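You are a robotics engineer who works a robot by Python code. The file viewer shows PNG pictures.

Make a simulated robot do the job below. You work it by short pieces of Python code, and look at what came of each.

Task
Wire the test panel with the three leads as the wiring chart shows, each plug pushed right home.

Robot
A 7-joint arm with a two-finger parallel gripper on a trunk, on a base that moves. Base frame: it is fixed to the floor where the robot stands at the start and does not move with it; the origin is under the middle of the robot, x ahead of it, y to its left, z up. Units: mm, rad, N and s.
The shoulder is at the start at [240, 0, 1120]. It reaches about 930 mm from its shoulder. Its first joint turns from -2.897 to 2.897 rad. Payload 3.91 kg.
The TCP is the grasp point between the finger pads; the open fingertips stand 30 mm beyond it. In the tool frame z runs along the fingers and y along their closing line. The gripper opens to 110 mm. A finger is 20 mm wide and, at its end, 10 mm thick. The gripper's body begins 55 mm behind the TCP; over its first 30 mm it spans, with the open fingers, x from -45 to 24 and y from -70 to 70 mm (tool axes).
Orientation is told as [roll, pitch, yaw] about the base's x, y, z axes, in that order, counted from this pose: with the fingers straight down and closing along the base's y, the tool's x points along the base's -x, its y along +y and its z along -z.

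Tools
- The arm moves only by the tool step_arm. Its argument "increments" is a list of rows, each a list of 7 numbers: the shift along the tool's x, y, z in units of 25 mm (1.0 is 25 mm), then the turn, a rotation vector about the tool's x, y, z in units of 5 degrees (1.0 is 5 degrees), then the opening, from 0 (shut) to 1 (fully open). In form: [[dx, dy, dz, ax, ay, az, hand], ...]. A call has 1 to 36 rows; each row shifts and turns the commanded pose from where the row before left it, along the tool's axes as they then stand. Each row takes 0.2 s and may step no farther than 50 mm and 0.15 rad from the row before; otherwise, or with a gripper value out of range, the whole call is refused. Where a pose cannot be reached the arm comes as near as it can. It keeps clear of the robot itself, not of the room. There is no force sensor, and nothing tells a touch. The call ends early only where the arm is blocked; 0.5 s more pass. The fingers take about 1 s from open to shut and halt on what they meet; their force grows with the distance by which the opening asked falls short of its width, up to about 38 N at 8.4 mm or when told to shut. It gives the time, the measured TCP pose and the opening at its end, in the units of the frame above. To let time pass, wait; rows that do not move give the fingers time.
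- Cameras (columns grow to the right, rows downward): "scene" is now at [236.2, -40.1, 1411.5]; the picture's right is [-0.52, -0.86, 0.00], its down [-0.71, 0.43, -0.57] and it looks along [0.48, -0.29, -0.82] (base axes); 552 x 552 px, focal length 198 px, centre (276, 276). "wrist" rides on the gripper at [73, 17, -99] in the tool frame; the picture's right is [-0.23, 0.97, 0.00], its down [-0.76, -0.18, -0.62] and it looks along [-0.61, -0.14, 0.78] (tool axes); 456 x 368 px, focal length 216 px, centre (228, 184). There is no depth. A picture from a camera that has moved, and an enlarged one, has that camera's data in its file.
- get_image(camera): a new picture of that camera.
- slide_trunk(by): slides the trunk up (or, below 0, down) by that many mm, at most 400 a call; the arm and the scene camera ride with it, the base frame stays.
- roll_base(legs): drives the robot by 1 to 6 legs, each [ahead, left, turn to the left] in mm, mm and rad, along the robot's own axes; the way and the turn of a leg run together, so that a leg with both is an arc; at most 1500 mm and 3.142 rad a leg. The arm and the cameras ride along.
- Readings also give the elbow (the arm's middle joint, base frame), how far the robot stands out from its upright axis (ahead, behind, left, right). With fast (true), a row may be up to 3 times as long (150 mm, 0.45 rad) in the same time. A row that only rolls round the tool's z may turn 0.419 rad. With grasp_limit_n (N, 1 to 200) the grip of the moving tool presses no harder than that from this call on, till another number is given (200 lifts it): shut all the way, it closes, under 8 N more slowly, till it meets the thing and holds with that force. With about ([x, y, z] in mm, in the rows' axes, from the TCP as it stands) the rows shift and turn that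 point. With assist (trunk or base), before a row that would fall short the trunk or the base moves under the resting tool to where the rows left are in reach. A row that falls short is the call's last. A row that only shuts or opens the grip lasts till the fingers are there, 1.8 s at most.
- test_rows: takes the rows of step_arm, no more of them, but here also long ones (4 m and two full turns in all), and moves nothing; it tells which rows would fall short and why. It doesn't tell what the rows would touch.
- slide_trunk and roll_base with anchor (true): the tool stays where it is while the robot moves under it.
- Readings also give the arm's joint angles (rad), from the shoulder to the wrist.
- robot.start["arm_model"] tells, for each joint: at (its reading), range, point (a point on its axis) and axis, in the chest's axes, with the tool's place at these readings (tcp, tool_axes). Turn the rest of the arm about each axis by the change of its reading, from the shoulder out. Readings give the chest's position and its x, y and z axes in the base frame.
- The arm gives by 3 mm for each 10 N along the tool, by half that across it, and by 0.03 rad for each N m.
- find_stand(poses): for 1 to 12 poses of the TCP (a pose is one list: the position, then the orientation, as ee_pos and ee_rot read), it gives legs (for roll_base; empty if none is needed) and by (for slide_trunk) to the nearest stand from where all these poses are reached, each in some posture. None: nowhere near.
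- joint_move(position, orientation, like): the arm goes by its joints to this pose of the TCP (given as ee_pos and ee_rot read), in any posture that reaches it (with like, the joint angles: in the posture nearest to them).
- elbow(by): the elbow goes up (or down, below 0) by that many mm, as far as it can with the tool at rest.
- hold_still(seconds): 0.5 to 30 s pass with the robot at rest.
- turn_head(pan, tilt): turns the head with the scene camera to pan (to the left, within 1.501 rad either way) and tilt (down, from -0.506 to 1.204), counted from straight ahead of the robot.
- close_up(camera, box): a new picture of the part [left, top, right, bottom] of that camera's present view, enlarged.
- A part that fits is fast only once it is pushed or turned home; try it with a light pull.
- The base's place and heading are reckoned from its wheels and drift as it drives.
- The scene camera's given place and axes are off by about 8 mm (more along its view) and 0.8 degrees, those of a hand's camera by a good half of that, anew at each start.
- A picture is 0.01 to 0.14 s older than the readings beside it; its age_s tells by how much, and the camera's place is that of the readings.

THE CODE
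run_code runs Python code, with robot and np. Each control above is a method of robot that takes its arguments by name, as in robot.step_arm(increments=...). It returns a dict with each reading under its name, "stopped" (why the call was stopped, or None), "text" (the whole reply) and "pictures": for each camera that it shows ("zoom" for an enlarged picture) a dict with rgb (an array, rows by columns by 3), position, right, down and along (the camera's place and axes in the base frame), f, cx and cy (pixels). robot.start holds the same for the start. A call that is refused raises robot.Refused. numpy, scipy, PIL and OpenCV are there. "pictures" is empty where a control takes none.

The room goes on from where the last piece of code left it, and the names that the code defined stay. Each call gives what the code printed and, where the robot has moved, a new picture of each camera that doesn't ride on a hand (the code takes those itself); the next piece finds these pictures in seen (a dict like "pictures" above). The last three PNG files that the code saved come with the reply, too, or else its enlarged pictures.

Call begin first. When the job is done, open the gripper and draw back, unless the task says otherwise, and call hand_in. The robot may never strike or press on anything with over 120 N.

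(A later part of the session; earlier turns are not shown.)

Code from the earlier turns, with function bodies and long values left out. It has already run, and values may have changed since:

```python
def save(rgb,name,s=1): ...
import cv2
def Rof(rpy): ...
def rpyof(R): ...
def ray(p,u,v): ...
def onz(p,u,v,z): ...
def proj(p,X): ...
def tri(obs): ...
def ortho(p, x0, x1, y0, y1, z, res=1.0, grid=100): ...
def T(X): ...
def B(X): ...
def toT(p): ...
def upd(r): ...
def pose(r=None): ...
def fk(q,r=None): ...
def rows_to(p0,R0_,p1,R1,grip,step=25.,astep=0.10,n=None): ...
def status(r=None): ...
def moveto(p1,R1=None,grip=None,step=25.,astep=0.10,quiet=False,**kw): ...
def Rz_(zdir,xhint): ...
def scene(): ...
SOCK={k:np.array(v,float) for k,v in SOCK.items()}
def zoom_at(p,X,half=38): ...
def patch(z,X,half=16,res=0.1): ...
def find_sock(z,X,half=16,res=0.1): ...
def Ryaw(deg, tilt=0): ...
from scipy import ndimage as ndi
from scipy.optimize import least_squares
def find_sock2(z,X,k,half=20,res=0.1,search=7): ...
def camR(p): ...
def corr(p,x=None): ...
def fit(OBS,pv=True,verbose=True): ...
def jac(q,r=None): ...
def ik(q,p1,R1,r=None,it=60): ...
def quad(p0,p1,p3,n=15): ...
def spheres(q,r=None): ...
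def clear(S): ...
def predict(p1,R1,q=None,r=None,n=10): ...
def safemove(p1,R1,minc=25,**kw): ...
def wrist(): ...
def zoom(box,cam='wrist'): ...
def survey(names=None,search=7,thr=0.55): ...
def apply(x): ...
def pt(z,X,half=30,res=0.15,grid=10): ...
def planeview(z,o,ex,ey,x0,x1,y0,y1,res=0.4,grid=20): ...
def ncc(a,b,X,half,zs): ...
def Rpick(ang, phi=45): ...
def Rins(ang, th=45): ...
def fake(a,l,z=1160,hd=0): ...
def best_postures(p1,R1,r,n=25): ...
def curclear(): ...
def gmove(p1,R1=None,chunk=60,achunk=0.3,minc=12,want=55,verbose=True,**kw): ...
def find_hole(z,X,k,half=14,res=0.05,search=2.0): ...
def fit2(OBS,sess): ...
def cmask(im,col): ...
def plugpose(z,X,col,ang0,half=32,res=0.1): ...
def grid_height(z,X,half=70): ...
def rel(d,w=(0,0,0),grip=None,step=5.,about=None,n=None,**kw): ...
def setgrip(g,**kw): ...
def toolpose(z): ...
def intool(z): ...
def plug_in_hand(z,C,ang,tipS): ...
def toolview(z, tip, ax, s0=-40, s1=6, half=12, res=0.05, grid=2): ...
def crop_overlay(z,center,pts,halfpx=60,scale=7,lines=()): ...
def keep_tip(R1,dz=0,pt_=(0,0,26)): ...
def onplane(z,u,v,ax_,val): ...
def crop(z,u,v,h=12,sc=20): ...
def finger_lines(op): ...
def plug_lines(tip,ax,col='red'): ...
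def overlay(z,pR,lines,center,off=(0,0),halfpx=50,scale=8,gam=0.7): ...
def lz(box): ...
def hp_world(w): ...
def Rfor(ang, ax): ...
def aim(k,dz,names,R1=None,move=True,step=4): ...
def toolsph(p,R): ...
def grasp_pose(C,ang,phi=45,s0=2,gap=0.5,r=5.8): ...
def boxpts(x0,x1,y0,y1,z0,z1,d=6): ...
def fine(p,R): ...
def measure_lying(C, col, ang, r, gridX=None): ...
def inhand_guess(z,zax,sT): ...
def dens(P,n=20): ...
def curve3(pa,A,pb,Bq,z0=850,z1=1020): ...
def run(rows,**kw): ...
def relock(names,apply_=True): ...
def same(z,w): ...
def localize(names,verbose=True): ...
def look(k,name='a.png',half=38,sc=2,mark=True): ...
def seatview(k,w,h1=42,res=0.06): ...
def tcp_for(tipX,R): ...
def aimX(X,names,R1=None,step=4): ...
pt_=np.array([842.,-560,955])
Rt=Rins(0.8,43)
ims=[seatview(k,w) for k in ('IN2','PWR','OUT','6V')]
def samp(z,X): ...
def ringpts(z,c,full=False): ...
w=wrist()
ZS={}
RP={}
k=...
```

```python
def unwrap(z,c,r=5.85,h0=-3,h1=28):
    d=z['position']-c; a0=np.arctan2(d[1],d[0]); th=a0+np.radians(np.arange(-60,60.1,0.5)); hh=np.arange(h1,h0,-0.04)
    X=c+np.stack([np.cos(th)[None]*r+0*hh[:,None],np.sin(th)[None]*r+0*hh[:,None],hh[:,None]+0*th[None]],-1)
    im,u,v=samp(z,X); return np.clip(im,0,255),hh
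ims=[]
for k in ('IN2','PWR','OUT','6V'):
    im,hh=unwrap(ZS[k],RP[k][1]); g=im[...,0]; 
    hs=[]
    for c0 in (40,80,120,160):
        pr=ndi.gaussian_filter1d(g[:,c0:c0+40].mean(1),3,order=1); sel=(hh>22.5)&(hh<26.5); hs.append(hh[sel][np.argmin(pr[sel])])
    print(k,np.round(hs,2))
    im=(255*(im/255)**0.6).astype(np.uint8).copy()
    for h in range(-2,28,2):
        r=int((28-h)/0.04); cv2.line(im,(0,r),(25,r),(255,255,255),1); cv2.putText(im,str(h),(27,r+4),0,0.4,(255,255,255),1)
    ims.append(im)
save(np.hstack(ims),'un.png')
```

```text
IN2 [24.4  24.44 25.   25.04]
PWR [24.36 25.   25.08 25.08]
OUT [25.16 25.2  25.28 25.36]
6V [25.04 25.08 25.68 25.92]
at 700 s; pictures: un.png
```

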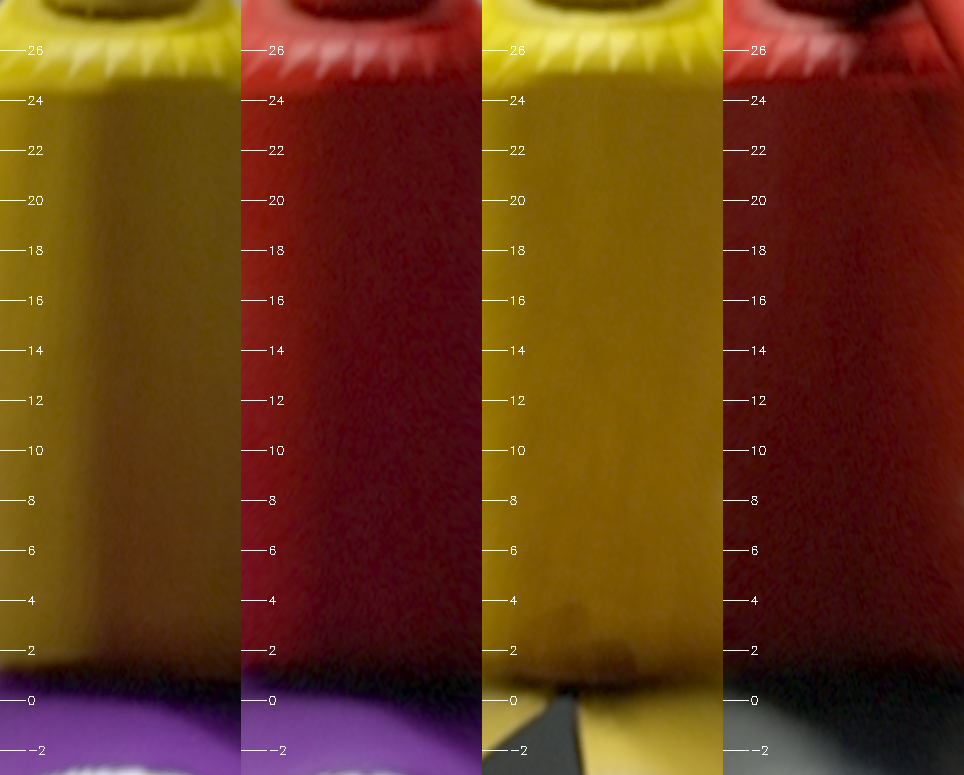

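```python
gmove([846,-530,1000],Rins(0.8,25),step=15)
gmove([835,-450,1060],Rins(0,10),step=20)
setgrip(1.0)
w=wrist(); save(w['rgb'],'w.png',2)
gmove([800,-380,1140],Rins(0,0),step=25)
print(predict(np.array([700,-100,1150.]),Rins(0,0)))
```

```text
[ 845. -544.  977.] [ 0.08  1.82  2.19  0.9   0.54  1.7  -0.78] [ 697. -310. 1227.] chest z 1160.9 {'chart': 83, 'signL': 241, 'signR': 139, 'model': 117, 'wall': 63}
[ 846. -532.  999.] [-0.03  1.92  2.1   1.11  0.66  1.58 -0.86] [ 694. -274. 1264.] chest z 1158.4 {'chart': 114, 'signL': 252, 'signR': 160, 'model': 129, 'wall': 90}
t 701.5 tcp [ 846.  -531.6  998.7] z [-0.427 -0.005 -0.904] x [ 0.904  0.008 -0.427] w 27.9 q [-0.033, 1.916, 2.096, 1.107, 0.665, 1.578, -0.862] elb [ 694. -274. 1264.] stop None
[ 838. -490. 1030.] [-0.24  1.94  1.88  1.35  0.88  1.54 -0.99] [ 684. -205. 1283.] chest z 1160.6 {'chart': 130, 'signL': 242, 'signR': 212, 'model': 155, 'wall': 109}
[ 838. -450. 1059.] [-0.41  1.92  1.69  1.51  1.05  1.57 -1.06] [ 669. -152. 1280.] chest z 1160.8 {'chart': 138, 'signL': 225, 'signR': 261, 'model': 180, 'wall': 121}
t 703.6 tcp [ 838.3 -450.  1059.5] z [-0.18  -0.004 -0.984] x [ 0.984  0.002 -0.18 ] w 27.9 q [-0.41, 1.923, 1.686, 1.508, 1.051, 1.571, -1.056] elb [ 669. -152. 1280.] stop None
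[ 818. -413. 1100.] [-0.56  1.94  1.52  1.67  1.13  1.61 -1.12] [ 646. -103. 1291.] chest z 1159.7 {'chart': 143, 'signL': 234, 'signR': 315, 'model': 224, 'wall': 152}
[ 800. -383. 1141.] [-0.69  1.94  1.38  1.78  1.16  1.67 -1.14] [ 624.  -69. 1300.] chest z 1159.4 {'chart': 136, 'signL': 253, 'signR': 366, 'model': 268, 'wall': 178}
t 707.3 tcp [ 799.7 -382.7 1140.7] z [-0.003 -0.001 -1.   ] x [ 1.    -0.006 -0.003] w 110.0 q [-0.688, 1.943, 1.382, 1.778, 1.164, 1.669, -1.141] elb [ 624.  -69. 1300.] stop None
(array([-1.474,  1.783,  1.15 ,  2.05 ,  1.176,  1.83 , -0.674]), np.float64(6.188779793625453e-06), {'chart': 85, 'signL': 239, 'signR': 393, 'model': 279, 'wall': 188})
at 707 s; pictures: scene, w.png
```

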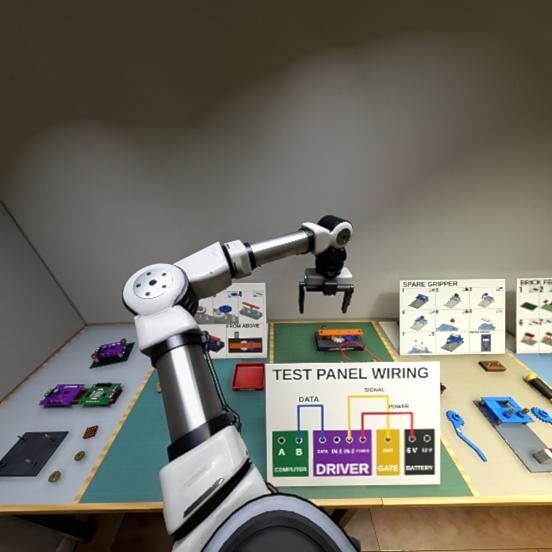

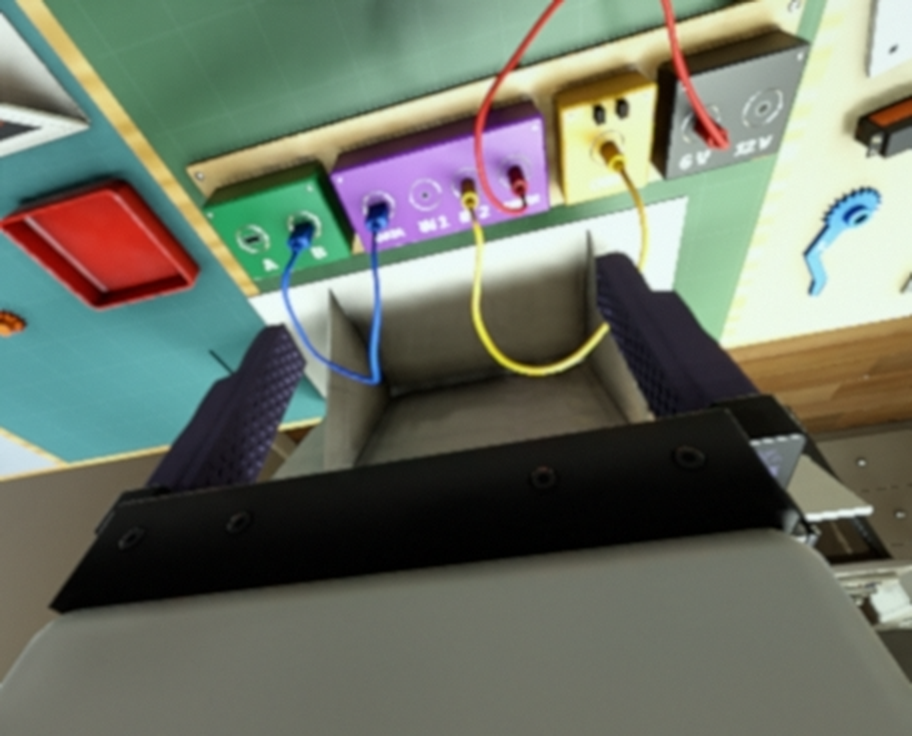

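```python
upd(robot.hold_still(seconds=3))
w=wrist(); z=zoom_at(w,[787,-470,860],135); 
zc=zoom([255,350,450,500],'scene')
a=cv2.resize(z['rgb'],None,fx=2,fy=2,interpolation=cv2.INTER_CUBIC); b=cv2.resize(zc['rgb'],(736,736),interpolation=cv2.INTER_CUBIC)
save(np.hstack([a,b]),'final.png')
gmove([720,-120,1160],Rins(0,0),step=25,verbose=False)
s=scene(); save(np.hstack([robot.start['pictures']['scene']['rgb'],s['rgb']]),'cmp.png',1.6); print(curclear())
```

```text
t 715.4 tcp [ 720.7 -119.8 1160.3] z [-0.002  0.001 -1.   ] x [ 1.    -0.01  -0.002] w 110.0 q [-1.408, 1.855, 1.187, 1.998, 1.143, 1.785, -0.684] elb [ 435.   75. 1273.] stop None
{'chart': 124, 'signL': 275, 'signR': 625, 'model': 439, 'wall': 257}
at 715 s; pictures: scene, final.png, cmp.png
```

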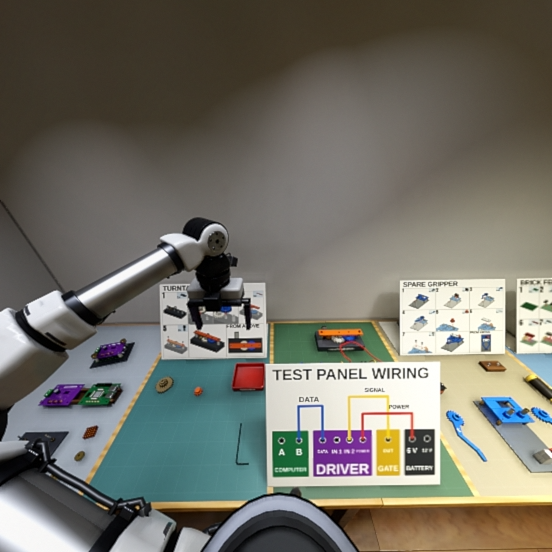

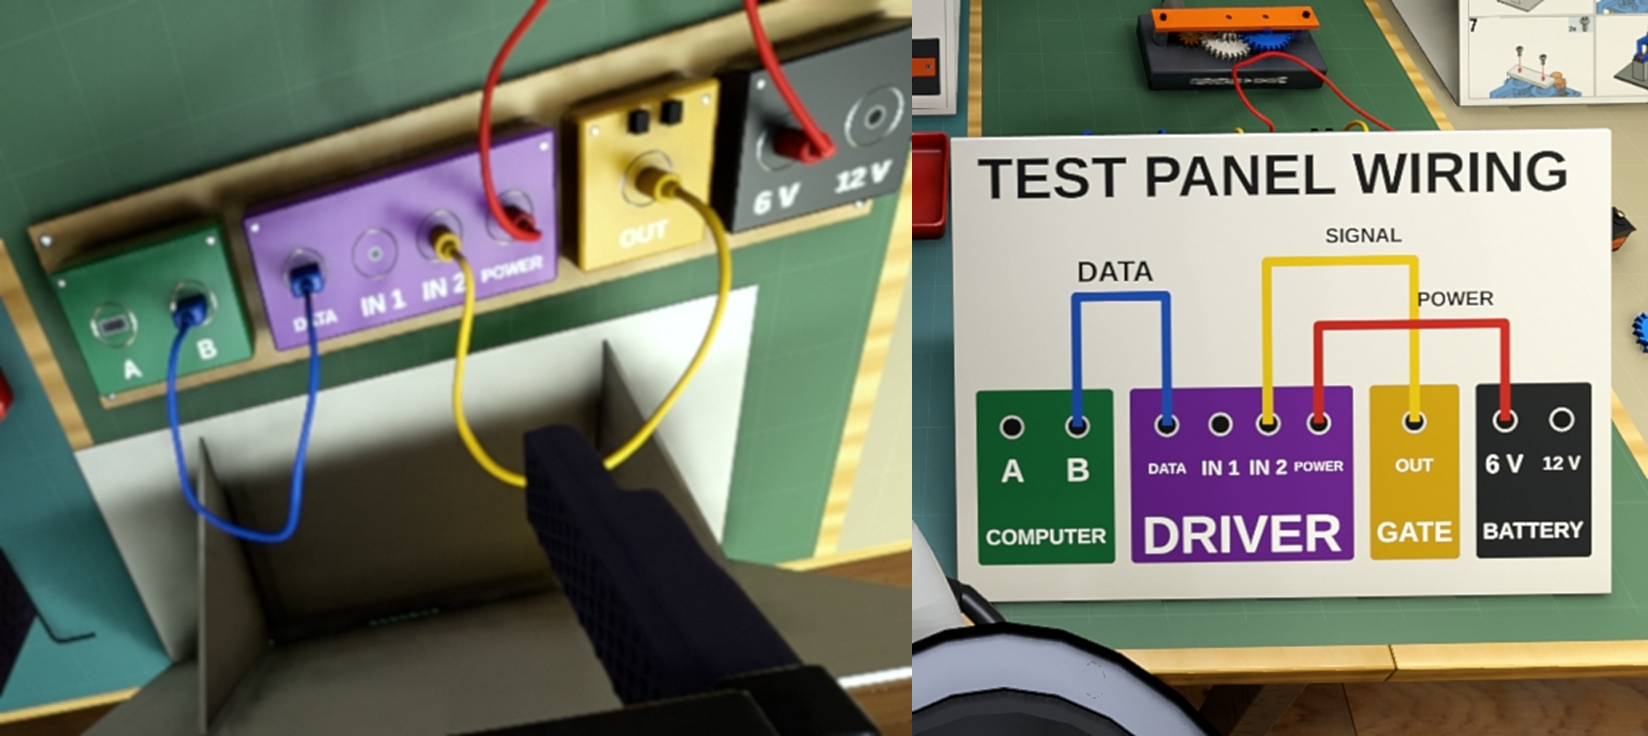

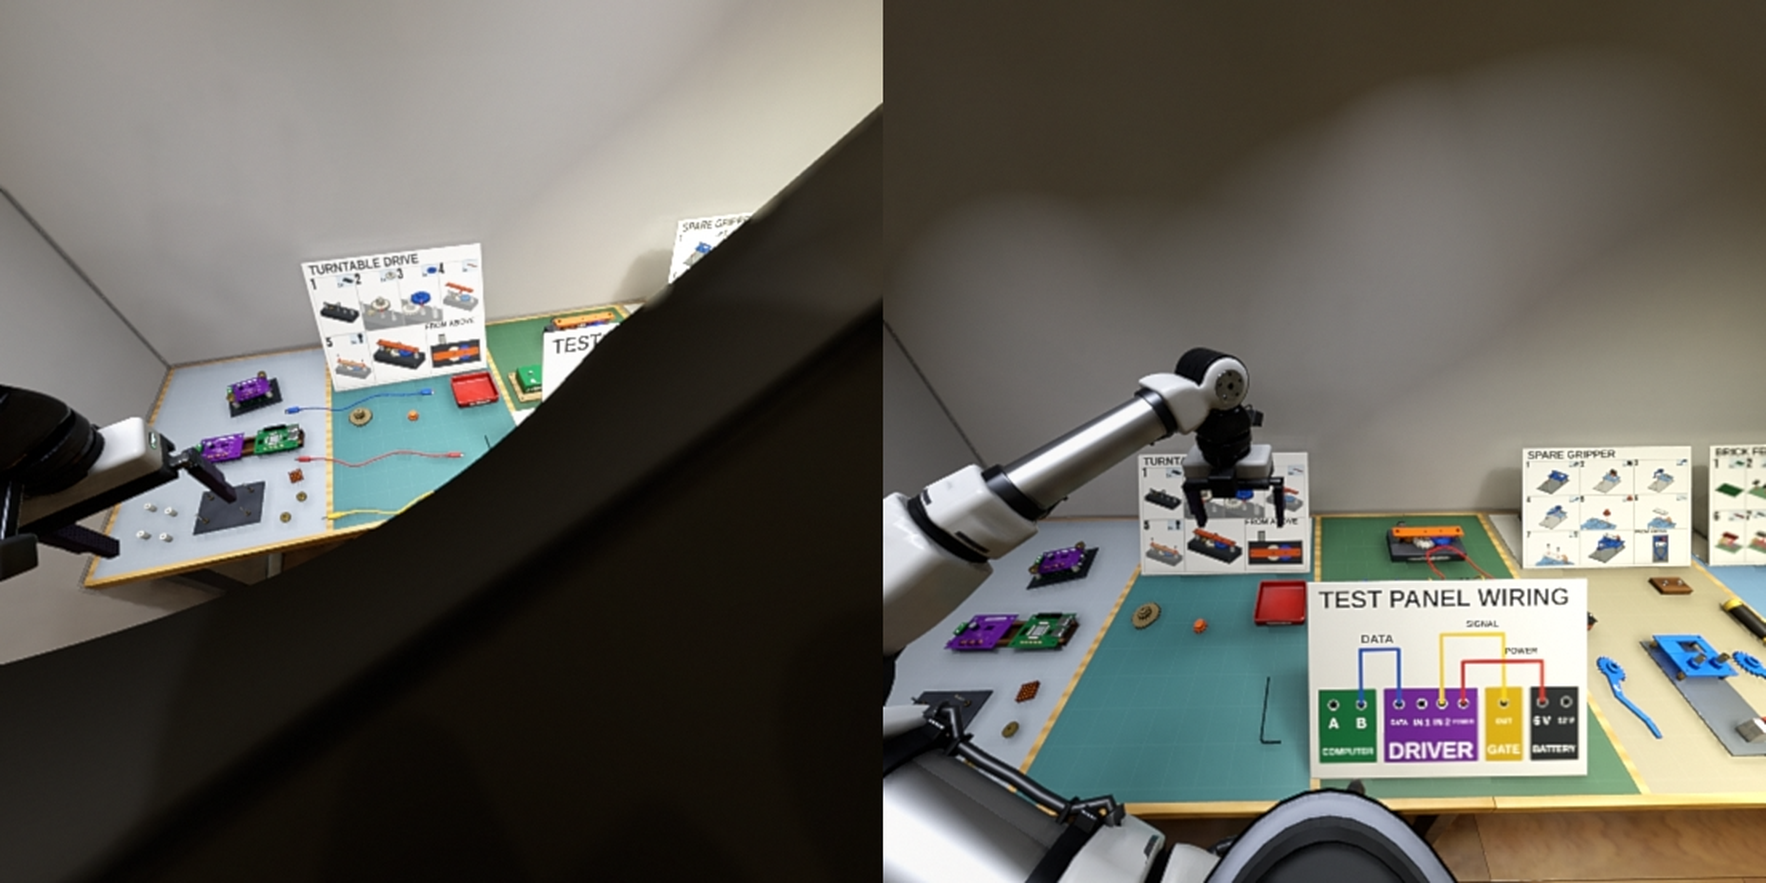

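Request:
hand_in()

```text
Handed in.
```

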